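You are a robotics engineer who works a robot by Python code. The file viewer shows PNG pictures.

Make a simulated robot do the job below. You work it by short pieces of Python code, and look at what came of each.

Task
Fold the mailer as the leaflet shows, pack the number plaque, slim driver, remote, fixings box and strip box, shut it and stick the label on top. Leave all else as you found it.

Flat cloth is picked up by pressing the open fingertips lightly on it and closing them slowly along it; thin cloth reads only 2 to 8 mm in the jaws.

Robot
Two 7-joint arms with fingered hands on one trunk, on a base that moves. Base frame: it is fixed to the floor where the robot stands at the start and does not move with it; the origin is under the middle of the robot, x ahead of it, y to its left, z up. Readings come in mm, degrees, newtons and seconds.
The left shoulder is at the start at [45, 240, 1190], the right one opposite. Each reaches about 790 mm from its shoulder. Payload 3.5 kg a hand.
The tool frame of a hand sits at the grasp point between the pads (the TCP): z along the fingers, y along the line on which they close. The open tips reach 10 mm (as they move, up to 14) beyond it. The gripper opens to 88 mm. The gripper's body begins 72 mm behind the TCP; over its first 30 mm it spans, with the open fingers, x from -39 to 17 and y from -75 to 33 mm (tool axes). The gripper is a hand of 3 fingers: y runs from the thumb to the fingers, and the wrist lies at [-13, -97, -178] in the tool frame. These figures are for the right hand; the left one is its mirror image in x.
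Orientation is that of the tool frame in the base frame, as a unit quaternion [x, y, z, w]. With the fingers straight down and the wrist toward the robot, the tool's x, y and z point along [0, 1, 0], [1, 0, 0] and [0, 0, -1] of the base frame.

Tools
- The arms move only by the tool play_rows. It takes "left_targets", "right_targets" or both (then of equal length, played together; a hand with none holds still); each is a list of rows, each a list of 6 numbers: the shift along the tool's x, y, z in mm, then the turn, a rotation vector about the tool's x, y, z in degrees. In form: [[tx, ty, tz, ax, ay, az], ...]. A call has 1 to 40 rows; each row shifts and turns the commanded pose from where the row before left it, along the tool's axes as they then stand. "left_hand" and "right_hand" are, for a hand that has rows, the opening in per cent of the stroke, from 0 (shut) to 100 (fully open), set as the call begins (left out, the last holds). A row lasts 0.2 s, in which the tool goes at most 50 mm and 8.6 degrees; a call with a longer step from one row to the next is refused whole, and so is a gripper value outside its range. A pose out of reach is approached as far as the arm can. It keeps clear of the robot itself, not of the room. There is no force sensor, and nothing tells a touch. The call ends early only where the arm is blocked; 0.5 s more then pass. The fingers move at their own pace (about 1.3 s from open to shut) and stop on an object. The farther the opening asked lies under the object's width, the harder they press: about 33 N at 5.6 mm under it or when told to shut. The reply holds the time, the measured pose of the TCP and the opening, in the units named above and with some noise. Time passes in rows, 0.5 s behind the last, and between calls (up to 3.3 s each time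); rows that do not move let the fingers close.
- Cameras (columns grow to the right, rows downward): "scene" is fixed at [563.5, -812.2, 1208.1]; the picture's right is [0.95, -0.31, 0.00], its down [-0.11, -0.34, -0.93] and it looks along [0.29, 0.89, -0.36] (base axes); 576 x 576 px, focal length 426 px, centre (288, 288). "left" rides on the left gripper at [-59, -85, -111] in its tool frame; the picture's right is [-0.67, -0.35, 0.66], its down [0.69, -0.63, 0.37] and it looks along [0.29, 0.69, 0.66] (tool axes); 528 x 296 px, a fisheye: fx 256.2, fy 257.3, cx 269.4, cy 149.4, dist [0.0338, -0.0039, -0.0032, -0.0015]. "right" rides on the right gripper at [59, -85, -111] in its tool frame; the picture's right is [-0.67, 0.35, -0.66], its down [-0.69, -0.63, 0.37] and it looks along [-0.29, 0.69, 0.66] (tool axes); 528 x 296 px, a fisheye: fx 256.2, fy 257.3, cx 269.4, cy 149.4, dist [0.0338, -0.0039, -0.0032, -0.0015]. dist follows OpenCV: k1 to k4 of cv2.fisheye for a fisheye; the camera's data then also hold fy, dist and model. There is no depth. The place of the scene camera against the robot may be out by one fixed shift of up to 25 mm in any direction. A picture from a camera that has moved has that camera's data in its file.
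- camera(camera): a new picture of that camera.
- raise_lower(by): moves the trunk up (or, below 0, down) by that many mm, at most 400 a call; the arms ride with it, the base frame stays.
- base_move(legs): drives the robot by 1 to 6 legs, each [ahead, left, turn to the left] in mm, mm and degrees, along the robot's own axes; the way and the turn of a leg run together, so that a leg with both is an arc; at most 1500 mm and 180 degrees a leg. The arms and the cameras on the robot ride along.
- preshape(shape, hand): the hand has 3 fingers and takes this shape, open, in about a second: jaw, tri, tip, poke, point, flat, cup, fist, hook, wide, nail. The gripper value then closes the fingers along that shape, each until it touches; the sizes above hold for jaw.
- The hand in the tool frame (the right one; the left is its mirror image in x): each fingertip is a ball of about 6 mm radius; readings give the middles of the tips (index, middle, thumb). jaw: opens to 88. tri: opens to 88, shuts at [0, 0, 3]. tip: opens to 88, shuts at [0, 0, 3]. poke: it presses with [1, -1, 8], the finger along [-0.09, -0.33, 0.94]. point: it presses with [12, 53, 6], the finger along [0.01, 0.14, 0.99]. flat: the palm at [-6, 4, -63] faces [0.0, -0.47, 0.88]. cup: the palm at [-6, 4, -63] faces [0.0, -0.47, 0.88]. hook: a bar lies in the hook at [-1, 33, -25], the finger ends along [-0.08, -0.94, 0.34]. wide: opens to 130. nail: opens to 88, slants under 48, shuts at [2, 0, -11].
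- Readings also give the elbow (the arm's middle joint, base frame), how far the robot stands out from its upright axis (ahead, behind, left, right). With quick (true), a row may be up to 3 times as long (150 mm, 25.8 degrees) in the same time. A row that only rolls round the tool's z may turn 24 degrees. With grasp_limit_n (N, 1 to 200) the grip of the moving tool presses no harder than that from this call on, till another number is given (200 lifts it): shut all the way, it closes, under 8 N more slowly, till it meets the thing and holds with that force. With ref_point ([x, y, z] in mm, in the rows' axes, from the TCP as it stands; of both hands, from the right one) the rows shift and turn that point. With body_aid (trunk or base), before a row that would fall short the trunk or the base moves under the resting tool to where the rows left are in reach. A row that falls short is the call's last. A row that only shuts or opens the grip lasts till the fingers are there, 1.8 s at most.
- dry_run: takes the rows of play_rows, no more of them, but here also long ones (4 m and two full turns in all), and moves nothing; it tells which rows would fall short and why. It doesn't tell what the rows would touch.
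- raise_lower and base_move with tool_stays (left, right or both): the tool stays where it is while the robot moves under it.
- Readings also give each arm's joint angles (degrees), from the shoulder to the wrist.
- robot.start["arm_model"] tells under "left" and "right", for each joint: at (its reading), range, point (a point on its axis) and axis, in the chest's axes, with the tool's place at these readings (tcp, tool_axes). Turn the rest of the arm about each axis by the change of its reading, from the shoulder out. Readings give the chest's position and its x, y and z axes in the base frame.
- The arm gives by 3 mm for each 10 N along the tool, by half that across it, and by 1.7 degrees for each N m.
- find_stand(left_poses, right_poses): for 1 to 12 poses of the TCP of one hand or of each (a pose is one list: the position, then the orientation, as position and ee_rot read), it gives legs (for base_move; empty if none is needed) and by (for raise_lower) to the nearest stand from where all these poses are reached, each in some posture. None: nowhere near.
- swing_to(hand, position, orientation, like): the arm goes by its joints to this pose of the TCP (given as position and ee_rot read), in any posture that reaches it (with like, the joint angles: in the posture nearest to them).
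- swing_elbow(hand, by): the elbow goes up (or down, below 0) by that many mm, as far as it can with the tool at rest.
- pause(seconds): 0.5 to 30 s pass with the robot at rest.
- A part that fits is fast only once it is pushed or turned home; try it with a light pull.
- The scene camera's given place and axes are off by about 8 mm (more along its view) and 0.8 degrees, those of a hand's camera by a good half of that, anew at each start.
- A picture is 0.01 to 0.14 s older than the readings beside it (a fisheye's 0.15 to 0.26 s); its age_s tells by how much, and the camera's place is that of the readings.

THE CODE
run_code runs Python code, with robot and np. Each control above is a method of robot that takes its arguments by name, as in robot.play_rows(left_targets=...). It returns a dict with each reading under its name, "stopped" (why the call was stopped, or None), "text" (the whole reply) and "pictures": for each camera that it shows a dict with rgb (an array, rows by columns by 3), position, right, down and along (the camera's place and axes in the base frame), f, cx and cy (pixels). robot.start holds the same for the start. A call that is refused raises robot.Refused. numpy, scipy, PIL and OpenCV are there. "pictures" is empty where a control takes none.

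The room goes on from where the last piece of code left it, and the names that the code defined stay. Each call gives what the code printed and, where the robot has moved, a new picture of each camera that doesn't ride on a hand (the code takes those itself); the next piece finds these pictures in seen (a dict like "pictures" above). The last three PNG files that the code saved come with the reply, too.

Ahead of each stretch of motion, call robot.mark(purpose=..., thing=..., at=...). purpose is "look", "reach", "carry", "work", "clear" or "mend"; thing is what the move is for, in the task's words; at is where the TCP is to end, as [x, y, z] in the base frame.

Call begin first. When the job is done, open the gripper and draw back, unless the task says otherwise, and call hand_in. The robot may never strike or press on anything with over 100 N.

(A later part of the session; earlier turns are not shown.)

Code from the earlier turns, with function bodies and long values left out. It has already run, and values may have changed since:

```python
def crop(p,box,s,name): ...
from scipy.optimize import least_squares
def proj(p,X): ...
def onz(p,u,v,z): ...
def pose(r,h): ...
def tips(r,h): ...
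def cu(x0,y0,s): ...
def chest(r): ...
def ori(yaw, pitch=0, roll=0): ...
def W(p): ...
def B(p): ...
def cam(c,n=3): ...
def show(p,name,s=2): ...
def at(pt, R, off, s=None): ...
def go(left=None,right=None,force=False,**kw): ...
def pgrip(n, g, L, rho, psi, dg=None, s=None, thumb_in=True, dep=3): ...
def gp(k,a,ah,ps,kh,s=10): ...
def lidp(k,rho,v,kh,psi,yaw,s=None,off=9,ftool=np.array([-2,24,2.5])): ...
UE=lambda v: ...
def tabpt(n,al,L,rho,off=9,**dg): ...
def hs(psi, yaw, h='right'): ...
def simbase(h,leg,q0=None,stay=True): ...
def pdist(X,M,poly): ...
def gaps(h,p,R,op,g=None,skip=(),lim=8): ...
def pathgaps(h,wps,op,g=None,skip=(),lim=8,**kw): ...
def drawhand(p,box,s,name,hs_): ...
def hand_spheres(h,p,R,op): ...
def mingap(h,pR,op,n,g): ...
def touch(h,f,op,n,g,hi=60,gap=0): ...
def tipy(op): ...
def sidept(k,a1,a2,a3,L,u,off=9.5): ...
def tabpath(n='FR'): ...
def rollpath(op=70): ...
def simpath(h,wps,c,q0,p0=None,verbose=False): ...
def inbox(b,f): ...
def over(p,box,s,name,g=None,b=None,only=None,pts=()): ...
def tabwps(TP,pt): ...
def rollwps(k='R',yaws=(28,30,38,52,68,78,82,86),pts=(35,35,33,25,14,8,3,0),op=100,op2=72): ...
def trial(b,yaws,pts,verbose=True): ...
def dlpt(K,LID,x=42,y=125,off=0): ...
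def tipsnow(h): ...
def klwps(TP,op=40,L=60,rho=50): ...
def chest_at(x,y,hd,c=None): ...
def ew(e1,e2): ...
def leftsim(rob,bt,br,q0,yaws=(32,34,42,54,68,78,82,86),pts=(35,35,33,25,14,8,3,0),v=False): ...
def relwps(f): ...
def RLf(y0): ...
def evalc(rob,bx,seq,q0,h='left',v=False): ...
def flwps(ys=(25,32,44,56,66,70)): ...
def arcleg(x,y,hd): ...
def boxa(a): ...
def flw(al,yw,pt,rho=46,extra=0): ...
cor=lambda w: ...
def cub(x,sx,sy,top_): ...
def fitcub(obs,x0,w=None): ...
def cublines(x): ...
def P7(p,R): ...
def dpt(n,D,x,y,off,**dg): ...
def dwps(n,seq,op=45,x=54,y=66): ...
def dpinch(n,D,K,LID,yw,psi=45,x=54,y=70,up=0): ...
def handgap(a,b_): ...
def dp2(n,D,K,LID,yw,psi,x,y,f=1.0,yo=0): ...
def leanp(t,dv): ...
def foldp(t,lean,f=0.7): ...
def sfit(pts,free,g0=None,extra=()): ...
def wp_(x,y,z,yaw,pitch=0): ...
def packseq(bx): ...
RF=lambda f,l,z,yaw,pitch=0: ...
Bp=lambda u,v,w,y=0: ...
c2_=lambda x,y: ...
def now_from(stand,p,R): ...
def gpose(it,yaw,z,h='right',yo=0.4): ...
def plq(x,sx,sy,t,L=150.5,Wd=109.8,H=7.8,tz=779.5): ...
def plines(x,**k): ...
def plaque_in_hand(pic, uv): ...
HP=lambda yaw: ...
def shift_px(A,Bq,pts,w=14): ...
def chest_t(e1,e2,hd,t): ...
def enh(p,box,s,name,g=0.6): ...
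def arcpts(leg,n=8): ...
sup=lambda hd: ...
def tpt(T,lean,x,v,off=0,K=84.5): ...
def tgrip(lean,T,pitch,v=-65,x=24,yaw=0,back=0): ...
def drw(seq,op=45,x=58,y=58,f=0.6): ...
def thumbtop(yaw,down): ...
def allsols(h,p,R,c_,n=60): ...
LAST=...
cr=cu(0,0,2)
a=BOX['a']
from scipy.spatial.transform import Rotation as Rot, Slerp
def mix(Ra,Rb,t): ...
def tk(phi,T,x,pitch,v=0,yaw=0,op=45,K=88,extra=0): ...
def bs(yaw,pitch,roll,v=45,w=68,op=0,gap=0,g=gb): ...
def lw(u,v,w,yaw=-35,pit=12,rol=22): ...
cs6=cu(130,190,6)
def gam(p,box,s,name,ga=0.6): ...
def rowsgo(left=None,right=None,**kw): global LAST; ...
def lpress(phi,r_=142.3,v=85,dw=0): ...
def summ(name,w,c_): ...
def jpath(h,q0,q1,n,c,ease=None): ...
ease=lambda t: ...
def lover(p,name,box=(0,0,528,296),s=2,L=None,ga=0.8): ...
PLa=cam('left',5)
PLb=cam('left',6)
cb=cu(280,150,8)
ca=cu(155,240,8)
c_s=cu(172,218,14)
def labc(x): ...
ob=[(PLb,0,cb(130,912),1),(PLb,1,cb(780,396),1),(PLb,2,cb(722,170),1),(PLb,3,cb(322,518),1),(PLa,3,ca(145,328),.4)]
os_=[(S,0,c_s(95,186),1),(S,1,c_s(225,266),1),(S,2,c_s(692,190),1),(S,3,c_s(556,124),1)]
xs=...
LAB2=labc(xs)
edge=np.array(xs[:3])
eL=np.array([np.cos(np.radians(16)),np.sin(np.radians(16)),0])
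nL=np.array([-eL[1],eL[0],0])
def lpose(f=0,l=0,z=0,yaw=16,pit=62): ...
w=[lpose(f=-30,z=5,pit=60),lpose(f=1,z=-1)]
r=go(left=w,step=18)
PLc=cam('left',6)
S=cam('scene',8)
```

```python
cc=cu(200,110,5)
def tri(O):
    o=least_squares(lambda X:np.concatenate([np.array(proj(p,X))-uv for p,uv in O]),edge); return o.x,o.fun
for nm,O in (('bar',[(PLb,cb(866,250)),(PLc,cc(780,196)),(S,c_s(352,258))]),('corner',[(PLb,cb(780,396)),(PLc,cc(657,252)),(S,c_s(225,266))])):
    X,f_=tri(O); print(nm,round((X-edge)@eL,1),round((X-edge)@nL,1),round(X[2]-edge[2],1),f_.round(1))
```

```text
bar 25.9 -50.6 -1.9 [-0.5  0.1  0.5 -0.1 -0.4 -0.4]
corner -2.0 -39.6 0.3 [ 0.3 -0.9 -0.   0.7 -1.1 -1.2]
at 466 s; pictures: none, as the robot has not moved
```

```python
r=go(left=[lpose(f=4,z=-0.5)],lh=0,n=1,hold=4)
print([(round((t-edge)@eL,1),round((t-edge)@nL,1),round(t[2]-edge[2],1)) for t in tips(r,'left')])
PL=cam('left',4); lover(PL,'l.png',(200,110,420,296),5); S=cam('scene',8); lover(S,'s.png',(150,195,250,265),10)
```

```text
left B [-53.7 404.6  77.3] err [-2.7  0.1  0. ] aerr 0.4 w 1.2 q [10, 23, -4, 47, 5, 48, -4] elb [241.0, 460.0, 1034.0]
   tipsB [[-48.4, 401.7, 78.1], [-51.4, 414.6, 77.8], [-55.9, 403.8, 68.3]]
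t 467.1 stopped None chest [191.3, 95.3, 1302.3]
[(np.float64(15.2), np.float64(-4.5), np.float64(2.2)), (np.float64(16.6), np.float64(8.7), np.float64(1.8)), (np.float64(8.8), np.float64(-0.0), np.float64(-7.6))]
at 467 s; pictures: scene, l.png, s.png
```

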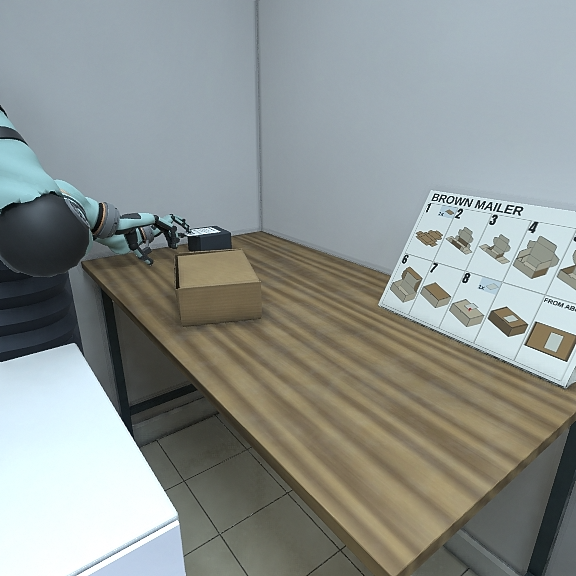

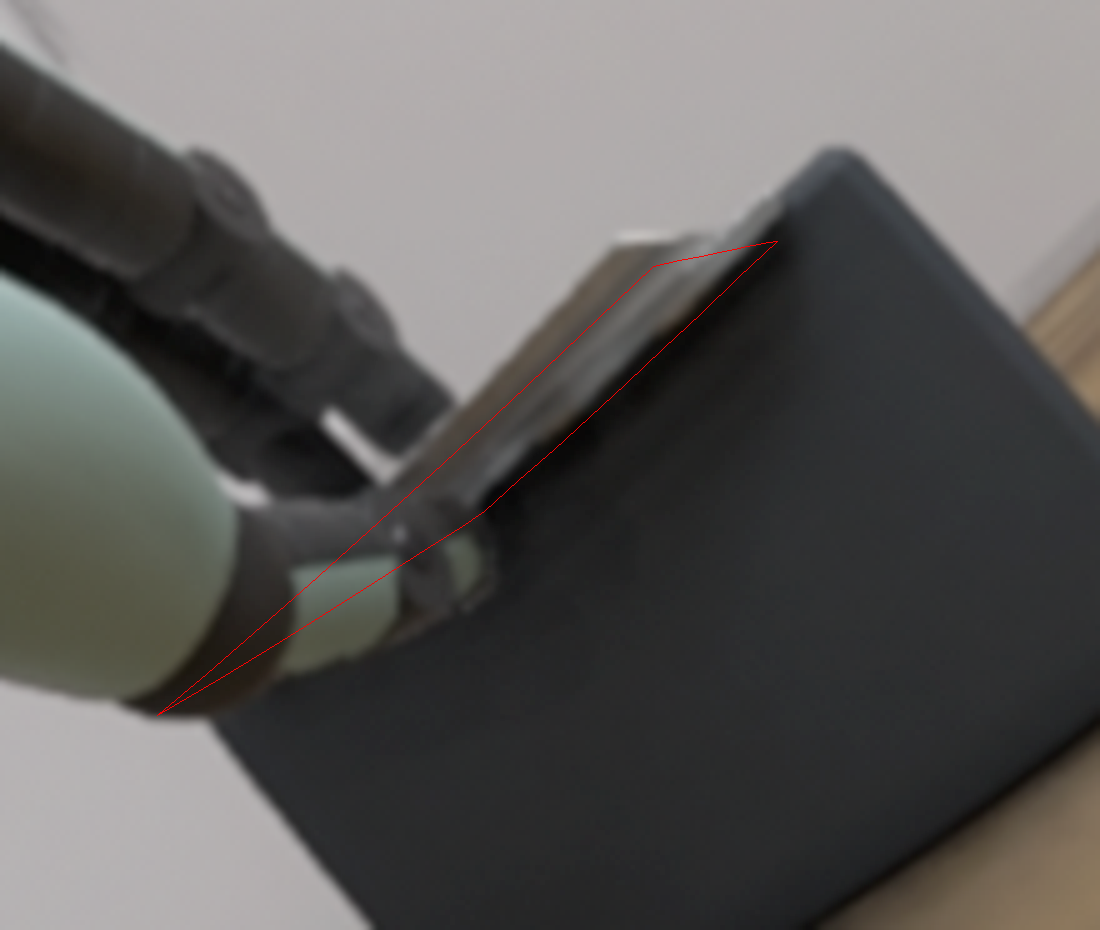

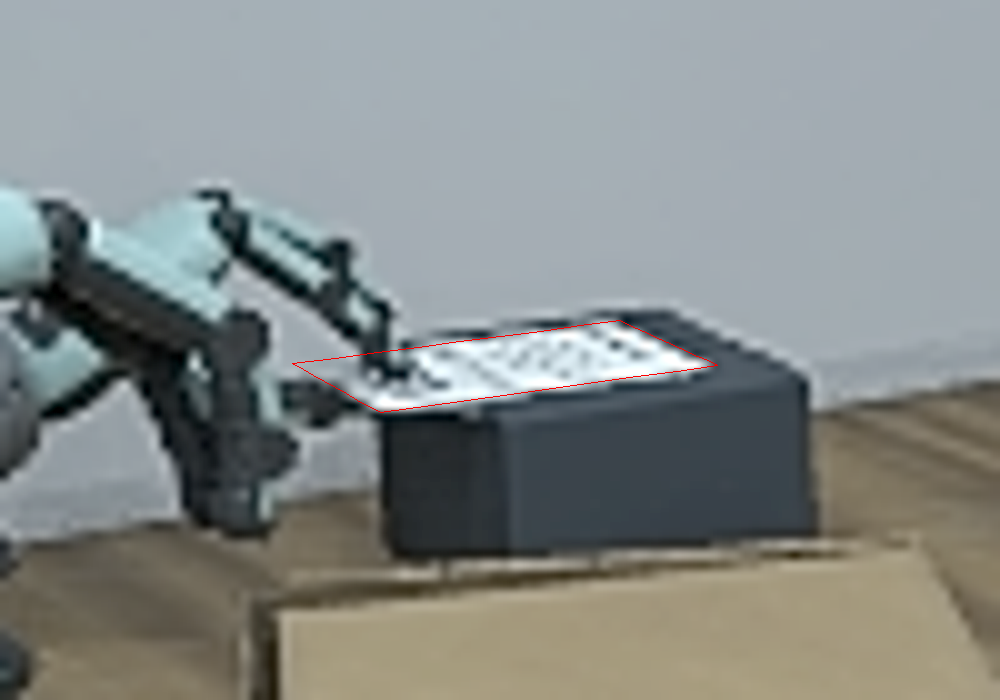

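```python
robot.mark(purpose='carry',thing='label',at=[float(x) for x in W([-42,-14,112])])
r=go(left=[lpose(f=3,z=1.5),lpose(f=-14,z=12)],step=6,n=4)
print([(round((t-edge)@eL,1),round((t-edge)@nL,1),round(t[2]-edge[2],1)) for t in tips(r,'left')])
PL=cam('left',4); lover(PL,'l.png',(200,110,420,296),5); S=cam('scene',8); lover(S,'s.png',(150,195,250,265),10)
```

```text
left B [-69.3 397.6  91.6] err [-1.3 -0.9  1.8] aerr 0.2 w 0.2 q [4, 23, -2, 58, 7, 43, -4] elb [211.0, 462.0, 1026.0]
   tipsB [[-65.5, 393.9, 91.6], [-69.0, 408.6, 93.2], [-70.9, 396.7, 85.5]]
t 468.3 stopped None chest [190.9, 95.2, 1302.2]
[(np.float64(-3.7), np.float64(-6.2), np.float64(15.7)), (np.float64(-2.0), np.float64(8.8), np.float64(17.3)), (np.float64(-7.7), np.float64(-1.7), np.float64(9.6))]
at 468 s; pictures: scene, l.png, s.png
```

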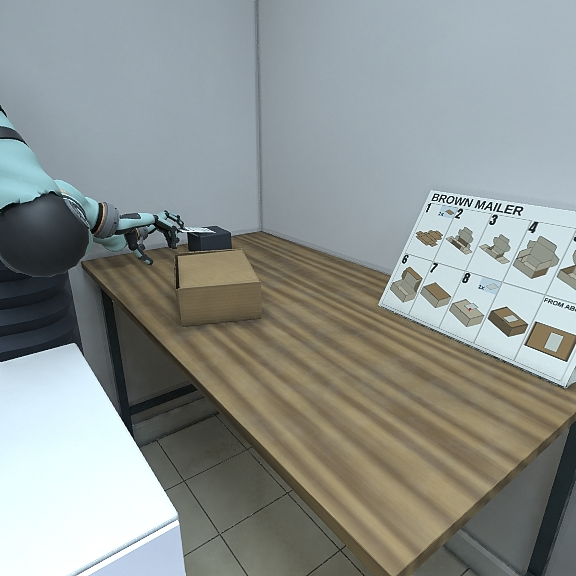

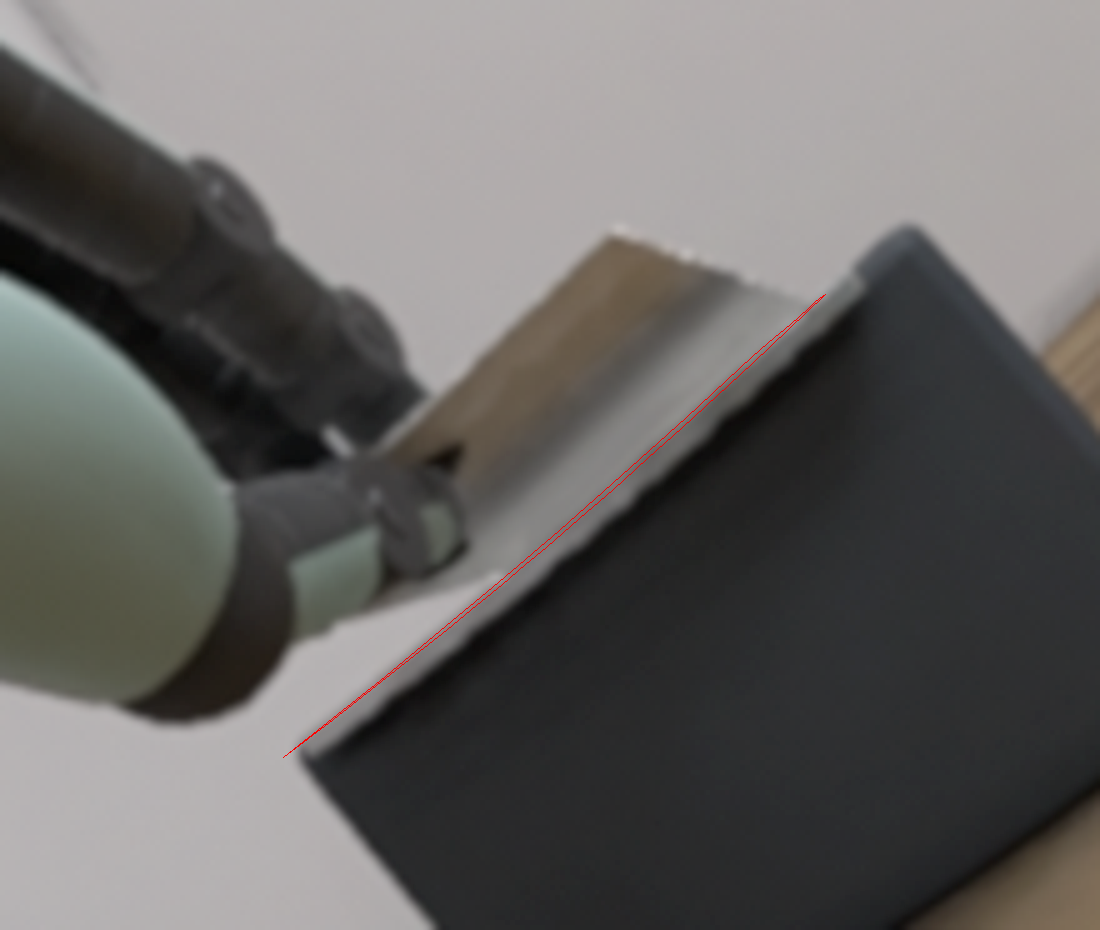

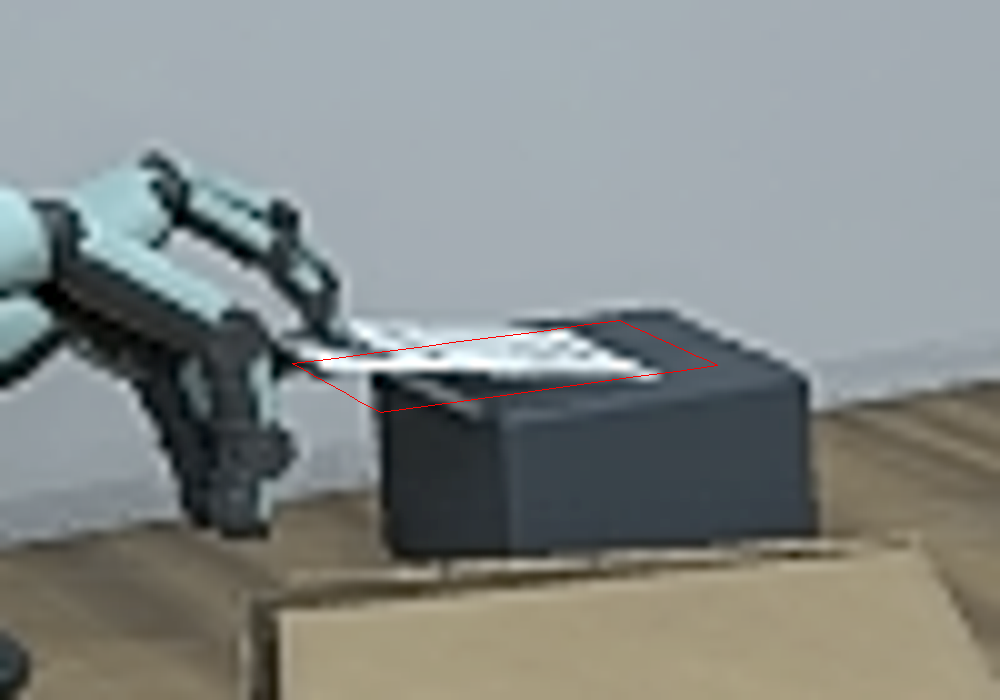

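```python
w=[lpose(f=-26,z=32,pit=66),lpose(f=-34,l=-25,z=68,pit=72,yaw=14)]
r=go(left=w,step=14)
PL=cam('left',4); show(PL,'l.png'); S=cam('scene',8); crop(S,(130,170,270,280),7,'s.png'); PR=cam('right',4); show(PR,'r.png')
```

```text
left B [-80.2 367.7 147.7] err [-1.4 -0.5  2.4] aerr 0.2 w 0.2 q [-2, 22, -2, 70, 6, 47, -7] elb [177.0, 450.0, 1024.0]
   tipsB [[-75.5, 363.6, 148.4], [-79.7, 375.9, 148.3], [-81.0, 366.8, 143.8]]
t 469.8 stopped None chest [191.1, 95.1, 1302.2]
at 470 s; pictures: scene, l.png, s.png, r.png
```

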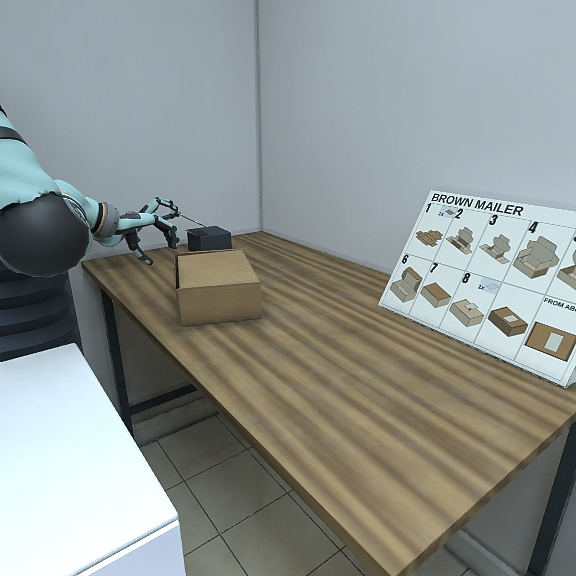

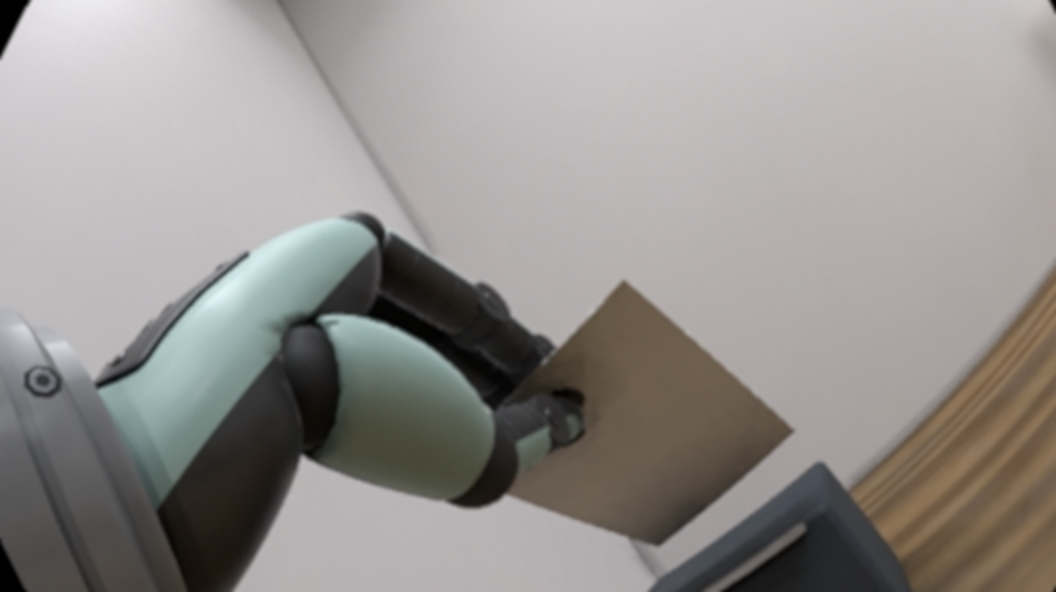

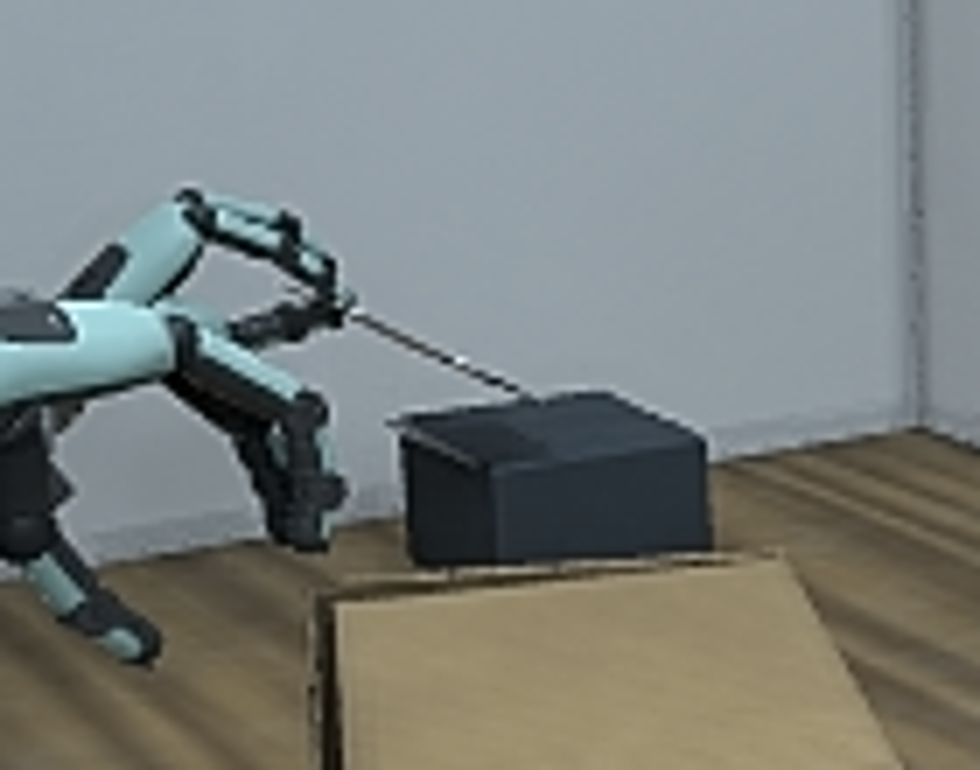

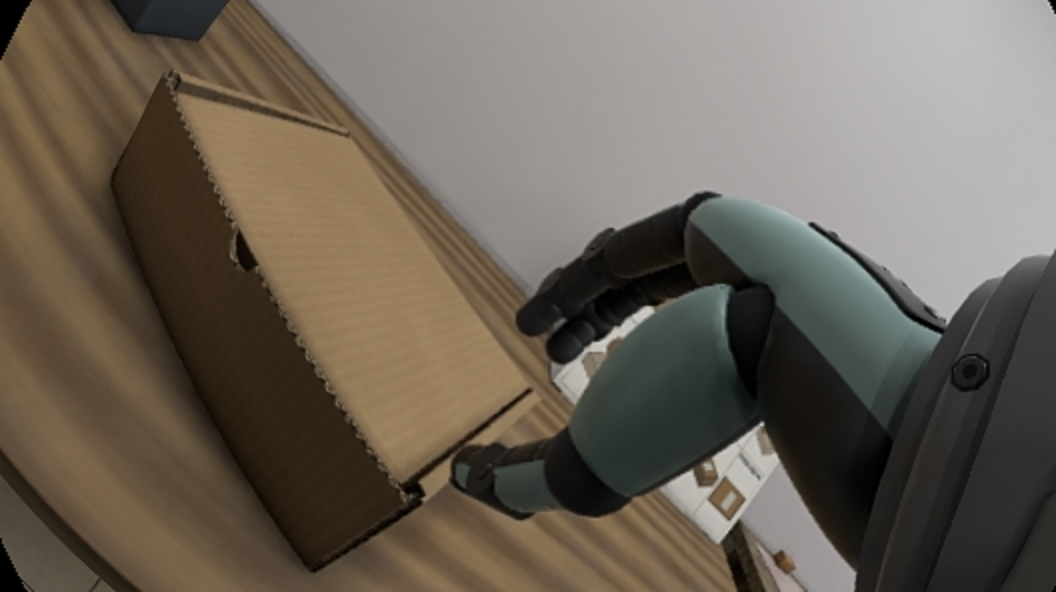

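```python
PL=cam('left',6); crop(PL,(230,125,410,285),6,'l.png')
pT,RT=pose(LAST,'left')
def labpose(x,p=None,R=None):
    # x: centre of near edge (tool), rotvec (tool); label axes: long = tool z, left = tool x, up = tool y
    p=pT if p is None else p; R=RT if R is None else R
    Q=R@Rot.from_rotvec(np.radians(x[3:6])).as_matrix(); c0=p+R@x[:3]; e=Q[:,2]; n=Q[:,0]
    return np.array([c0+n*39,c0-n*39,c0-n*39+e*118,c0+n*39+e*118])
def fitlab(O,lines=(),x0=(1,0,-11,0,0,0)):
    def rs(x):
        L=labpose(x); o=[np.array(proj(p,L[i]))-uv for p,i,uv in O]
        for p,i,j,uv in lines:
            q_=np.array([proj(p,L[i]+(L[j]-L[i])*t) for t in np.linspace(0,1,200)]); o.append([np.linalg.norm(q_-uv,axis=1).min()])
        Q=Rot.from_rotvec(np.radians(x[3:6])).as_matrix(); o.append([(np.array([0,-0.5,3])-x[:3])@Q[:,1]*0.5])
        return np.concatenate(o)
    o=least_squares(rs,x0,diff_step=1e-3); print(o.x.round(1),o.fun.round(1)); return o.x
xl=fitlab([(PL,1,cr(624,280)),(PL,2,cr(794,431)),(PL,3,cr(659,546))],[(PL,0,3,cr(511,495)),(PL,0,1,cr(553,356))],x0=(1,0.1,-11,5,0.1,0.1))
L=labpose(xl); print(L.round(1)); e=L[2]-L[1]; print('tilt',np.degrees(np.arcsin(e[2]/118)),'heading',np.degrees(np.arctan2(e[1],e[0])),'roll',np.degrees(np.arcsin((L[0]-L[1])[2]/78)))
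lover(PL,'l2.png',(230,125,410,285),6,L=L); lover(S,'s.png',(130,170,270,280),7,L=L)
```

```text
[ -0.7   5.9 -12.8  11.9   1.8  -2.9] [ 0.5  0.2  0.6 -0.3 -0.5 -0.2  0.9  0.6 -1.5]
[[594.9 607.6 937.9]
 [617.2 533.  940.7]
 [715.7 560.3 881.8]
 [693.4 635.  879. ]]
tilt -29.9400191025738 heading 15.4996717792196 roll -1.9982015259376902
at 470 s; pictures: l.png, l2.png, s.png
```

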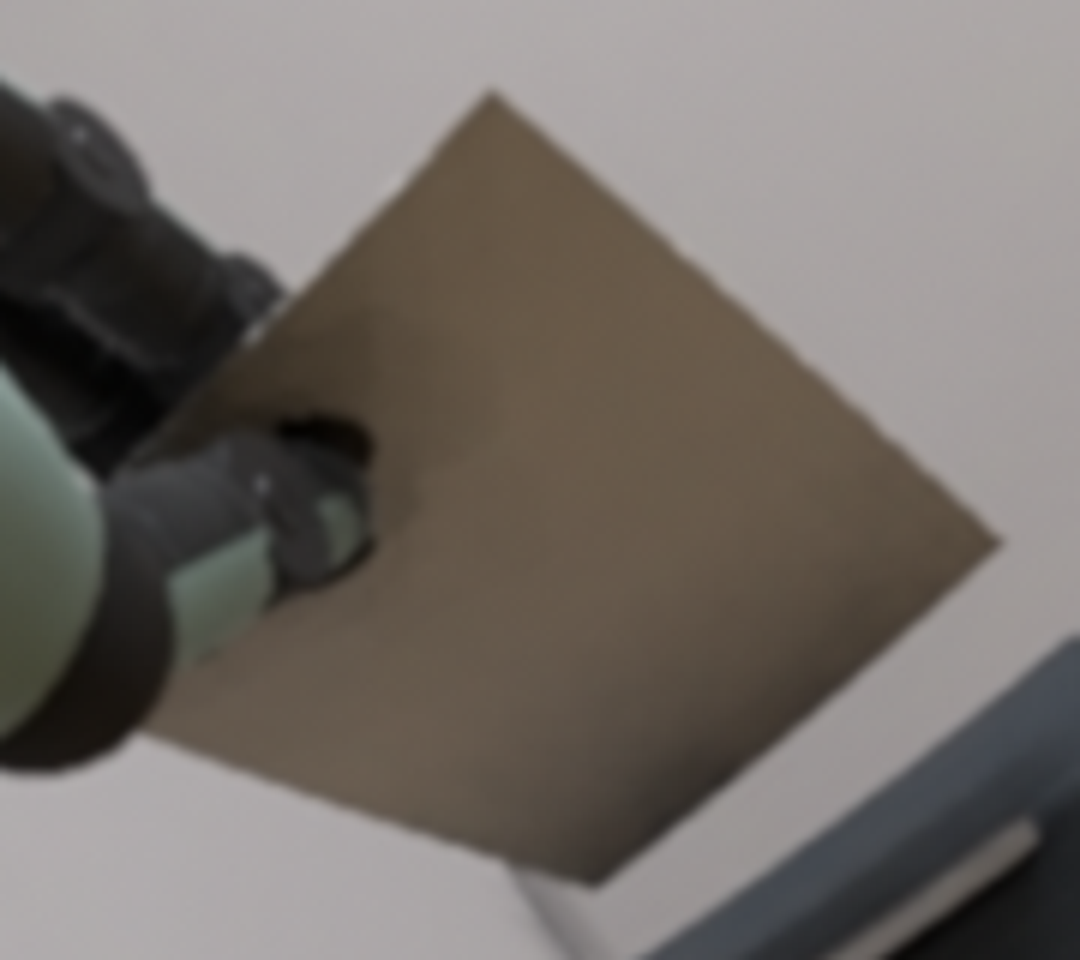

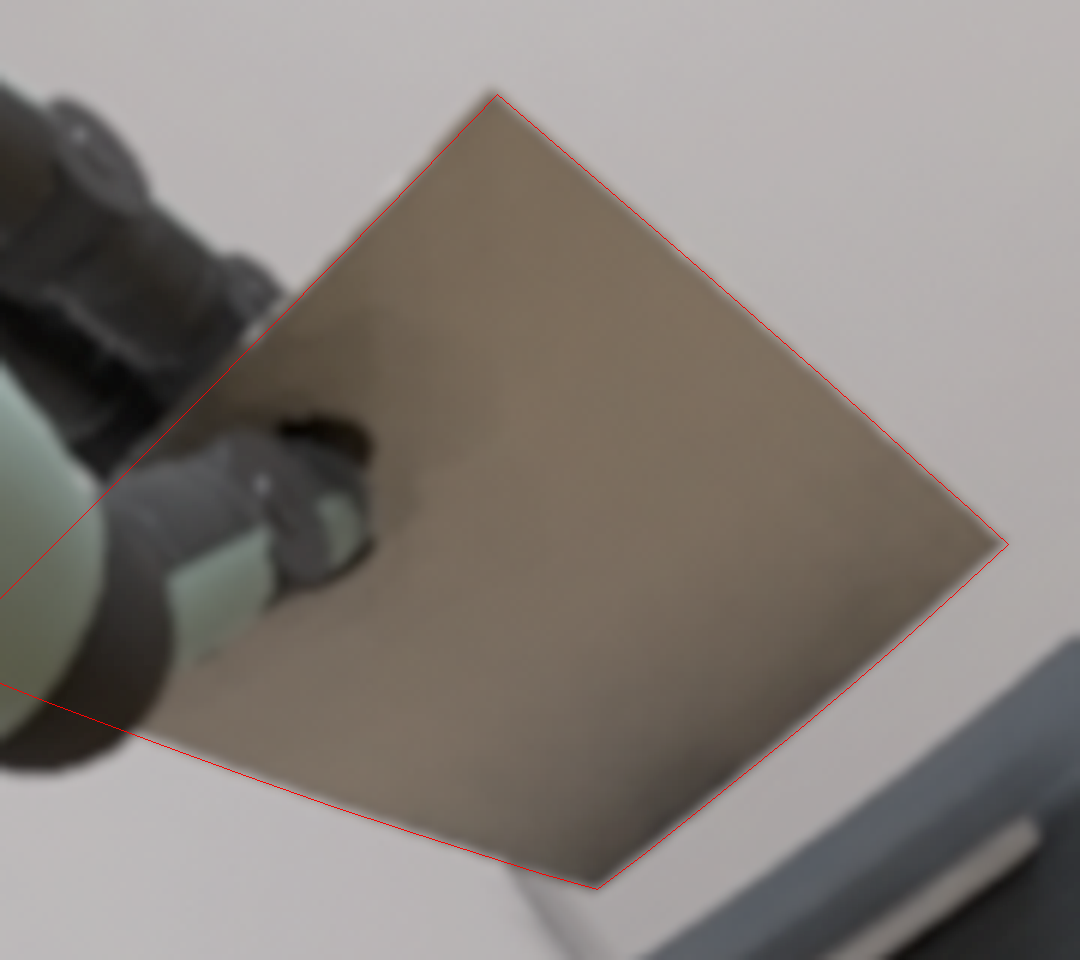

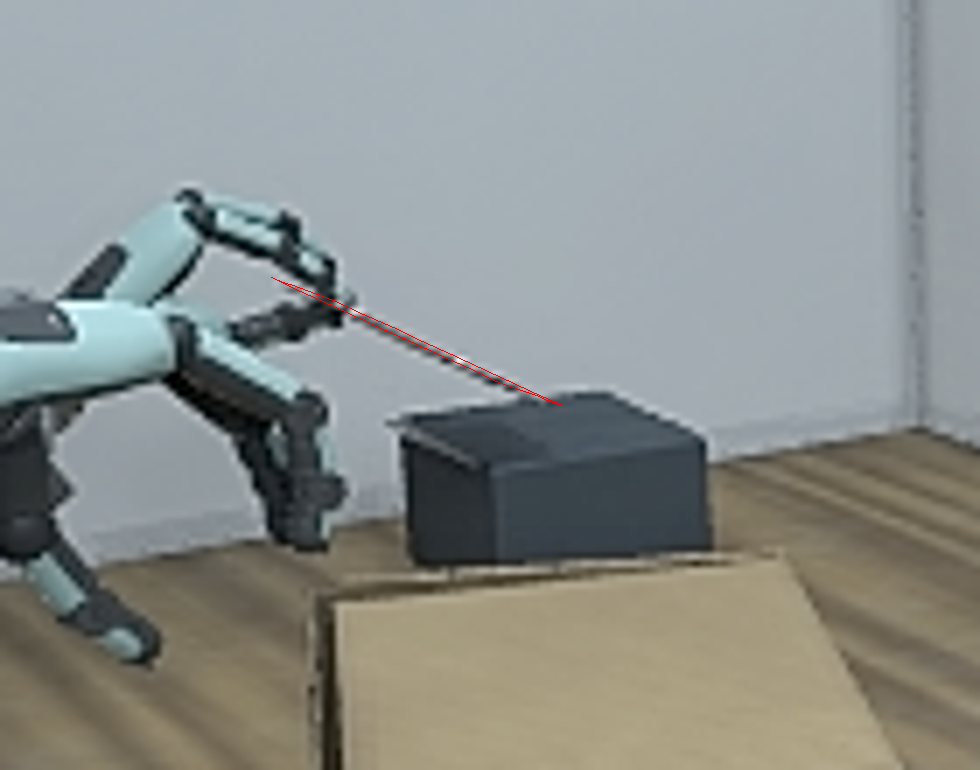

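```python
UF=61.; VL=-14.; WF=88.5; RL=103.
def lplace(tilt,pit,dw=0,du=0,dv=0,yaw=-1.5):
    t=np.radians(tilt); return at([UF-RL*np.cos(t)+du,VL+dv,WF+RL*np.sin(t)+dw],ori(yaw,pit),[-0.7,2,2.5])
c=chest(LAST)
hov=lplace(32,70,dw=16)
k1=(np.array([610,450,950.]),ori(8,71)); k2=lplace(32,70,dw=36,dv=110,yaw=1)
lay=[lplace(32,70),lplace(22,66),lplace(10,59)]
res=simpath('left',[k1,k2,hov]+lay,c,LAST['left_joint angles'],verbose=True)
RP=ori(45,0)
def rp(u,v,w): return at([u,v,w],RP,[-1,1,3])
rh1=(W([-40,-135,175]),ori(a+35,14)); rhov=rp(45,-85,135); rpress=rp(46,VL,96)
res=simpath('right',[rh1,rhov,rp(46,-25,115),rpress,rp(0,VL,94),rp(-42,VL,93)],c,LAST['right_joint angles'],verbose=True)
print('gap',handgap(hov,rhov),handgap(lay[-1],rpress),handgap(k2,rh1),gaps('left',*lay[-1],0,lim=12))
go(left=[k1,k2,hov]+lay,right=[rh1,rhov,rpress],dry=True)
print(B(labpose(xl,*hov)[0]).round(),B(labpose(xl,*hov)[1]).round(),B(labpose(xl,*hov)[2]).round(),B(labpose(xl,*hov)[3]).round())
```

```text
[ -9.  13.  -7.  88.   5.  36. -11.] [ 141.  396. 1008.] [738. 714. 133.] 0.0
   [ -5.   4. -18.  88.   1.  30. -15.] [ 173.  348. 1000.] [682. 600. 176.] 0.0
   [ -6.  -8. -24.  79.  -4.  37. -24.] [ 182.  286. 1005.] [621. 499. 232.] 0.0
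   [ -5.  -8. -24.  75.  -5.  41. -25.] [ 189.  288. 1004.] [620. 499. 294.] 0.0
   [ -7.  -8. -24.  76.  -4.  36. -24.] [ 179.  286. 1005.] [620. 499. 293.] 0.0
   [ -9.  -8. -23.  79.  -2.  27. -23.] [ 170.  280. 1006.] [619. 500. 293.] 0.0
   [ 41.  53. -74. 124.  22. -72.  97.] [ 499. -294. 1167.] [131. 308. 624.] 0.0
   [ 62.  42. -85.  92.  51. -48.  68.] [ 564. -210. 1213.] [225. 318. 678.] 0.2
   [ 63.  30. -85.  80.  51. -48.  68.] [ 568. -149. 1193.] [300. 409. 623.] 0.2
   [ 62.  26. -86.  75.  50. -46.  67.] [ 563. -133. 1181.] [301. 453. 613.] 0.0
   [ 59.  27. -85.  85.  43. -54.  76.] [ 556. -146. 1168.] [281. 440. 595.] 0.0
   [ 56.  28. -85.  93.  40. -62.  83.] [ 547. -153. 1154.] [264. 428. 579.] 0.0
gap 71.06142007372671 33.33590020407106 185.3885229165705 ['F:thumb1 1', 'LID:thumb2 4', 'T:thumb2 6']
left: cab 619/499 wall 139/133 elbow zmin 1000 wrist zmin 890 end elb [ 170.  280. 1006.] q [ -9.  -8. -23.  79.  -2.  27. -23.] e 0.0
right: cab 132/305 wall 814/613 elbow zmin 1080 wrist zmin 1059 end elb [ 563. -133. 1181.] q [ 62.  26. -86.  75.  50. -46.  67.] e 0.0
DRY 14 every row is in reach
left fingertips at the last pose, as now bent (base frame): [[630.0, 186.0, 889.0], [632.0, 199.0, 888.0], [626.0, 190.0, 885.0]]
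right fingertips at the last pose, as now bent (base frame): [[734.0, 207.0, 877.0], [744.0, 197.0, 878.0], [696.0, 167.0, 879.0]]
[-40.  25. 167.] [-38. -53. 169.] [ 62. -52. 107.] [ 60.  26. 104.]
at 470 s; pictures: scene
```

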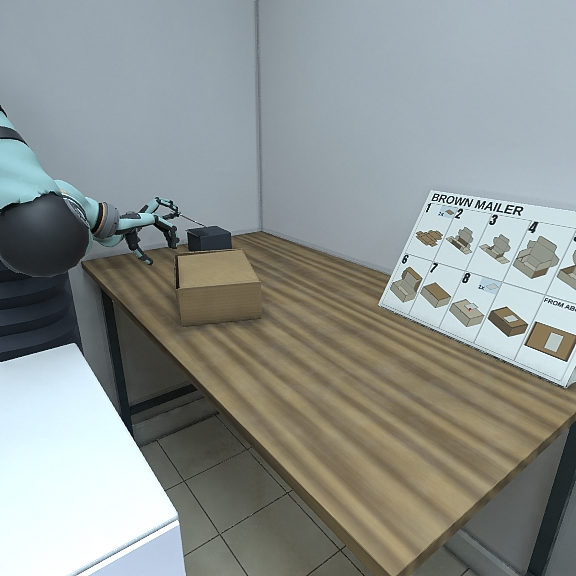

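```python
RP=ori(40,0); rh1=(W([-40,-128,172]),ori(a+32,14)); rhov=rp(45,-85,135)
robot.mark(purpose='carry',thing='label',at=[float(x) for x in lay[-1][0]])
r=go(left=[k1,k2,hov],right=[rh1,rhov],rh=0,step=30)
PL=cam('left',4); S=cam('scene',8); PR=cam('right',4)
pT,RT=pose(r,'left'); L=labpose(xl)
lover(PL,'l.png',L=L); lover(S,'s.png',(130,190,290,340),6,L=L); lover(PR,'r.png',L=L)
print([B(x).round() for x in L])
```

```text
left B [-30.4 -13.4 159.4] err [-1.1 -0.2  1.3] aerr 0.3 w 0.2 q [-5, -3, -30, 81, 9, 37, -34] elb [183.0, 309.0, 1003.0]
   tipsB [[-27.3, -18.8, 160.0], [-27.3, -3.9, 160.6], [-31.7, -13.9, 155.6]]
right B [ 43.5 -82.7 136.9] err [-0.1  2.2 -1.1] aerr 0.2 w 0.0 q [58, 41, -80, 94, 49, -56, 74] elb [558.0, -211.0, 1196.0]
   tipsB [[38.8, -81.4, 134.9], [50.1, -87.7, 135.2], [45.9, -83.5, 136.5]]
t 473.7 stopped None chest [192.0, 94.6, 1302.9]
[array([-41.,  25., 168.]), array([-40., -53., 171.]), array([ 60., -52., 108.]), array([ 59.,  25., 105.])]
at 474 s; pictures: scene, l.png, s.png, r.png
```

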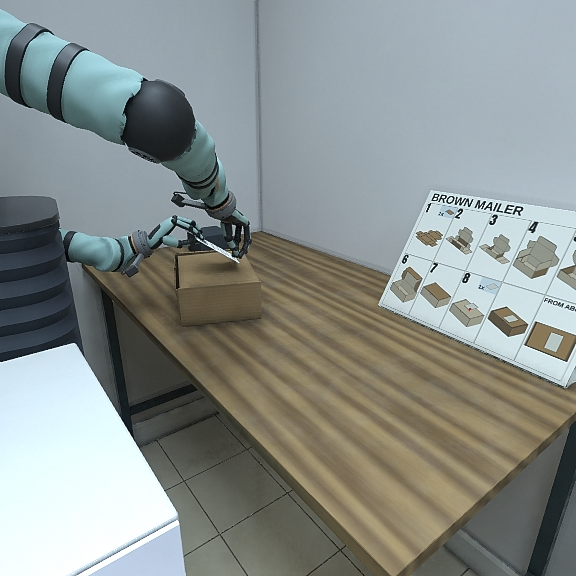

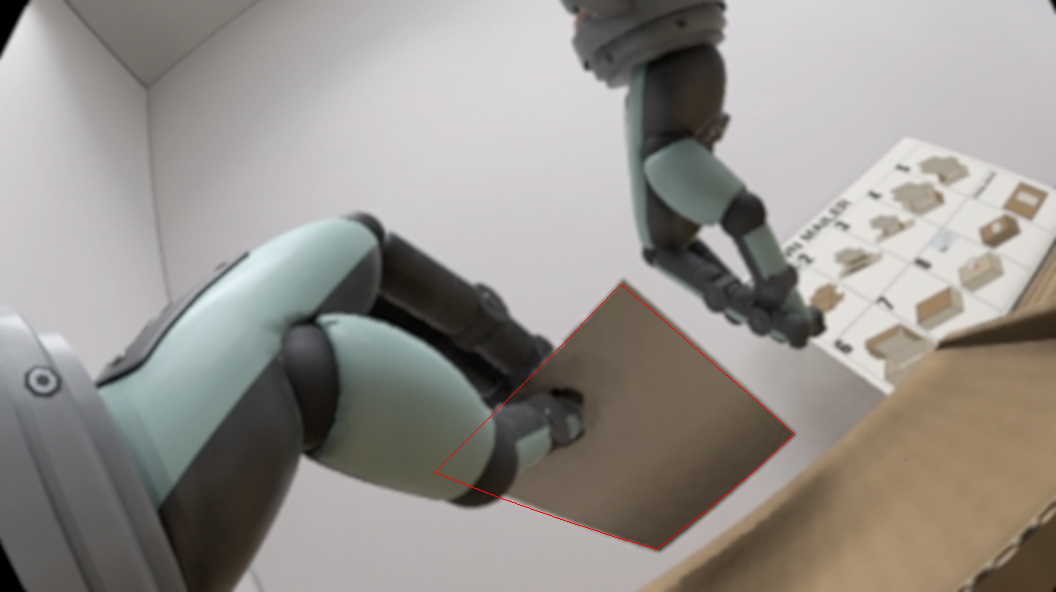

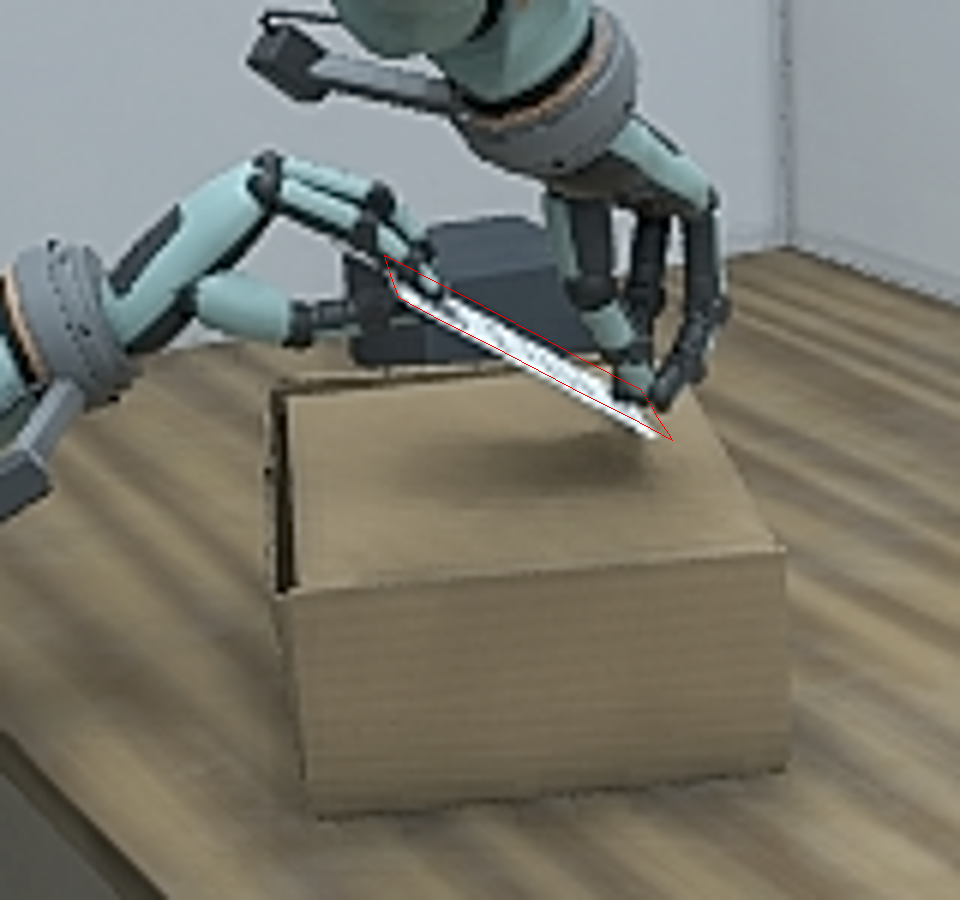

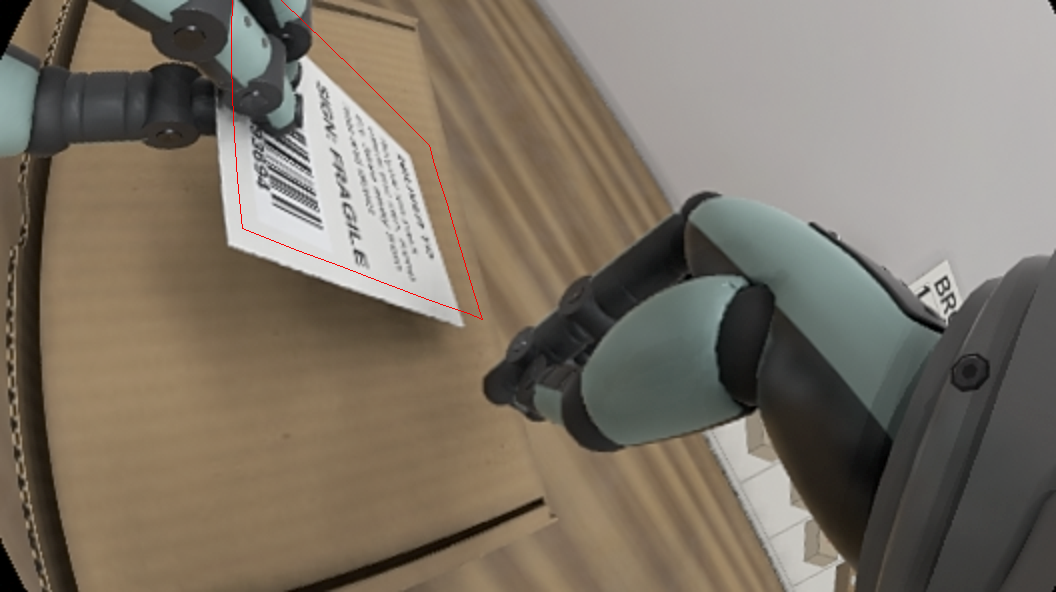

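```python
def labpose2(x,p=None,R=None):
    p=pT if p is None else p; R=RT if R is None else R
    Q=R@Rot.from_rotvec(np.radians(x[3:6])).as_matrix(); c0=p+R@x[:3]; e=Q[:,2]; n=Q[:,0]
    return np.array([c0+n*x[7]/2,c0-n*x[7]/2,c0-n*x[7]/2+e*x[6],c0+n*x[7]/2+e*x[6]])
O=[(PL,1,cr(622,281)),(PL,2,cr(792,434)),(PL,3,cr(659,549)),(PR,1,cr(228,245)),(PR,2,cr(465,326)),(PR,3,cr(410,152)),(S,2,cs6(658,441))]
o=least_squares(lambda x:np.concatenate([np.array(proj(p,labpose2(x)[i]))-uv for p,i,uv in O]),np.r_[xl,118,78]); xl2=o.x; print(o.x.round(1),o.fun.round(1))
L=labpose2(xl2); print([B(x).round(1) for x in L])
over(PR,(0,0,528,296),2,'r.png'); over(S,(130,190,290,340),6,'s.png')
```

```text
[ -4.7   3.4 -14.8  12.8   2.3  -4.1 112.   74.2] [ 1.9 -0.7  1.5 -0.5  0.1  0.4 -0.4 -1.2  0.1 -1.5  0.4  0.1 -1.6 -0.4]
[array([-44.7,  19.3, 166. ]), array([-41.9, -54.8, 169.3]), array([ 52. , -53.9, 108.1]), array([ 49.1,  20.2, 104.8])]
at 474 s; pictures: r.png, s.png
```

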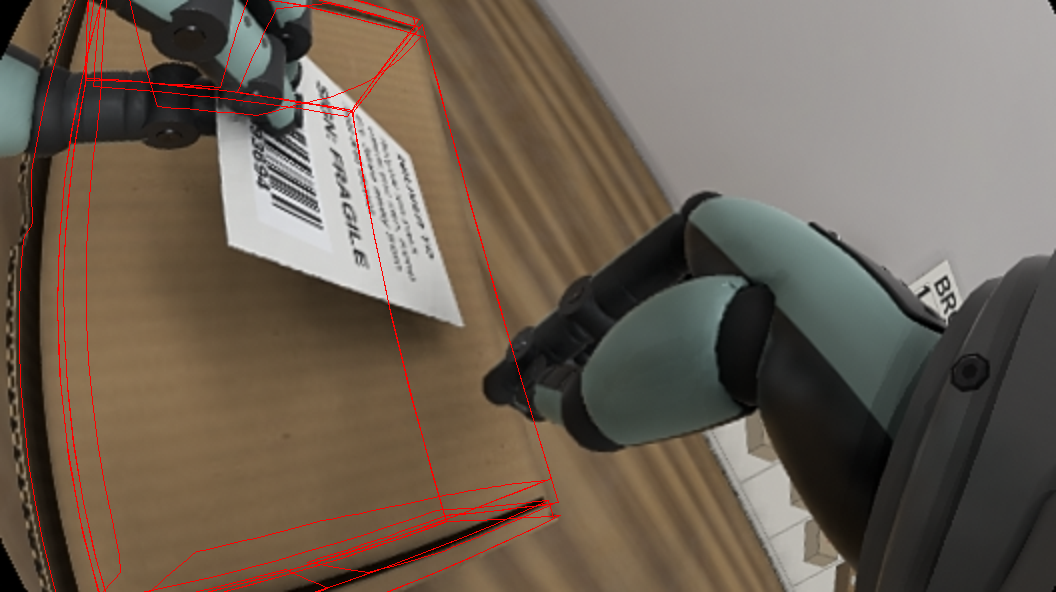

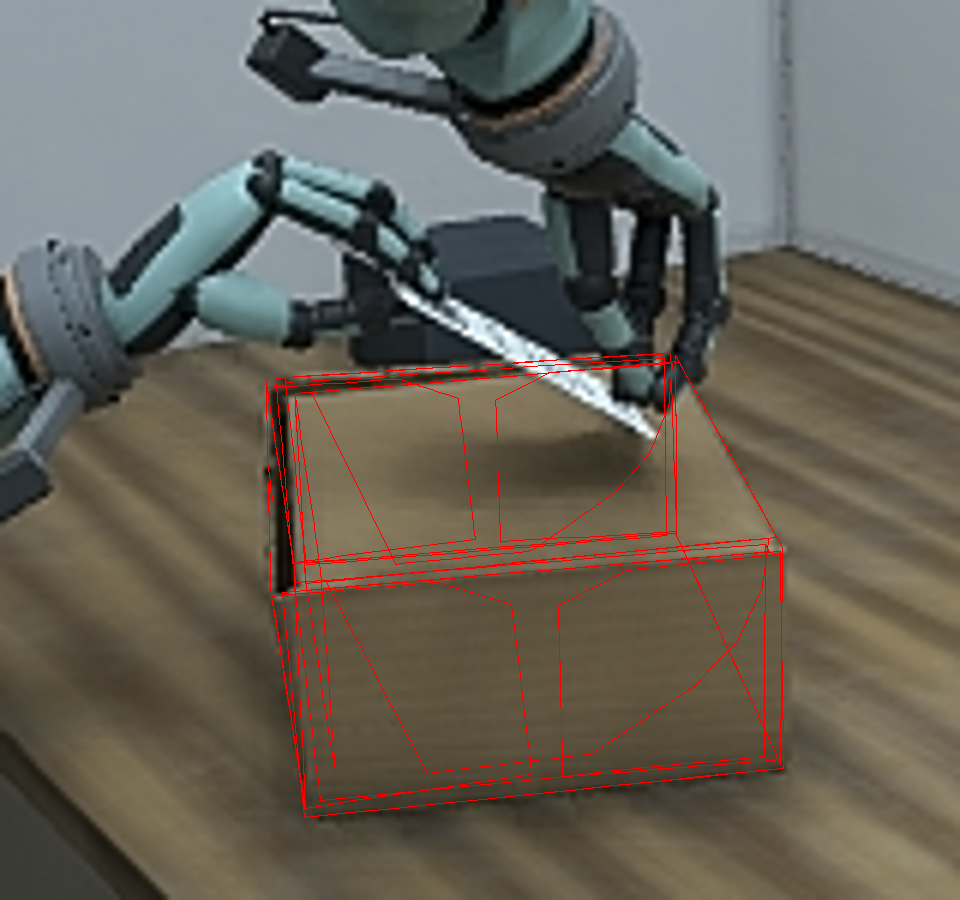

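```python
UF=56.; RL=96.; VL=-14.
lay=[lplace(33,70,dw=1,yaw=-2.3),lplace(22,66,yaw=-2.3),lplace(10.5,59,yaw=-2.3)]
for w in lay: print(B(w[0]).round(1))
r=go(left=lay,right=[rp(45,-70,133),rp(45,-30,118),rp(45,-18,110)],step=10,astep=4)
PL=cam('left',4); S=cam('scene',8); PR=cam('right',4)
show(PL,'l.png'); crop(S,(130,190,290,340),6,'s.png'); show(PR,'r.png')
```

```text
[-27.5 -13.2 140.8]
[-36.1 -13.2 123.7]
[-41.5 -13.2 105.6]
left B [-43.8 -13.3 104.9] err [-2.2 -0.1 -0.7] aerr 0.2 w 0.2 q [-6, -2, -31, 79, 19, 30, -38] elb [176.0, 309.0, 1002.0]
   tipsB [[-42.6, -18.7, 104.6], [-40.9, -2.7, 104.2], [-45.2, -13.0, 98.2]]
right B [ 43.2 -16.8 111.5] err [-0.4  1.1 -1.5] aerr 0.2 w 0.0 q [59, 27, -80, 79, 48, -55, 73] elb [559.0, -146.0, 1169.0]
   tipsB [[38.5, -15.5, 109.5], [49.8, -21.8, 109.8], [45.6, -17.6, 111.1]]
t 475.8 stopped None chest [191.5, 94.8, 1303.9]
at 476 s; pictures: scene, l.png, s.png, r.png
```

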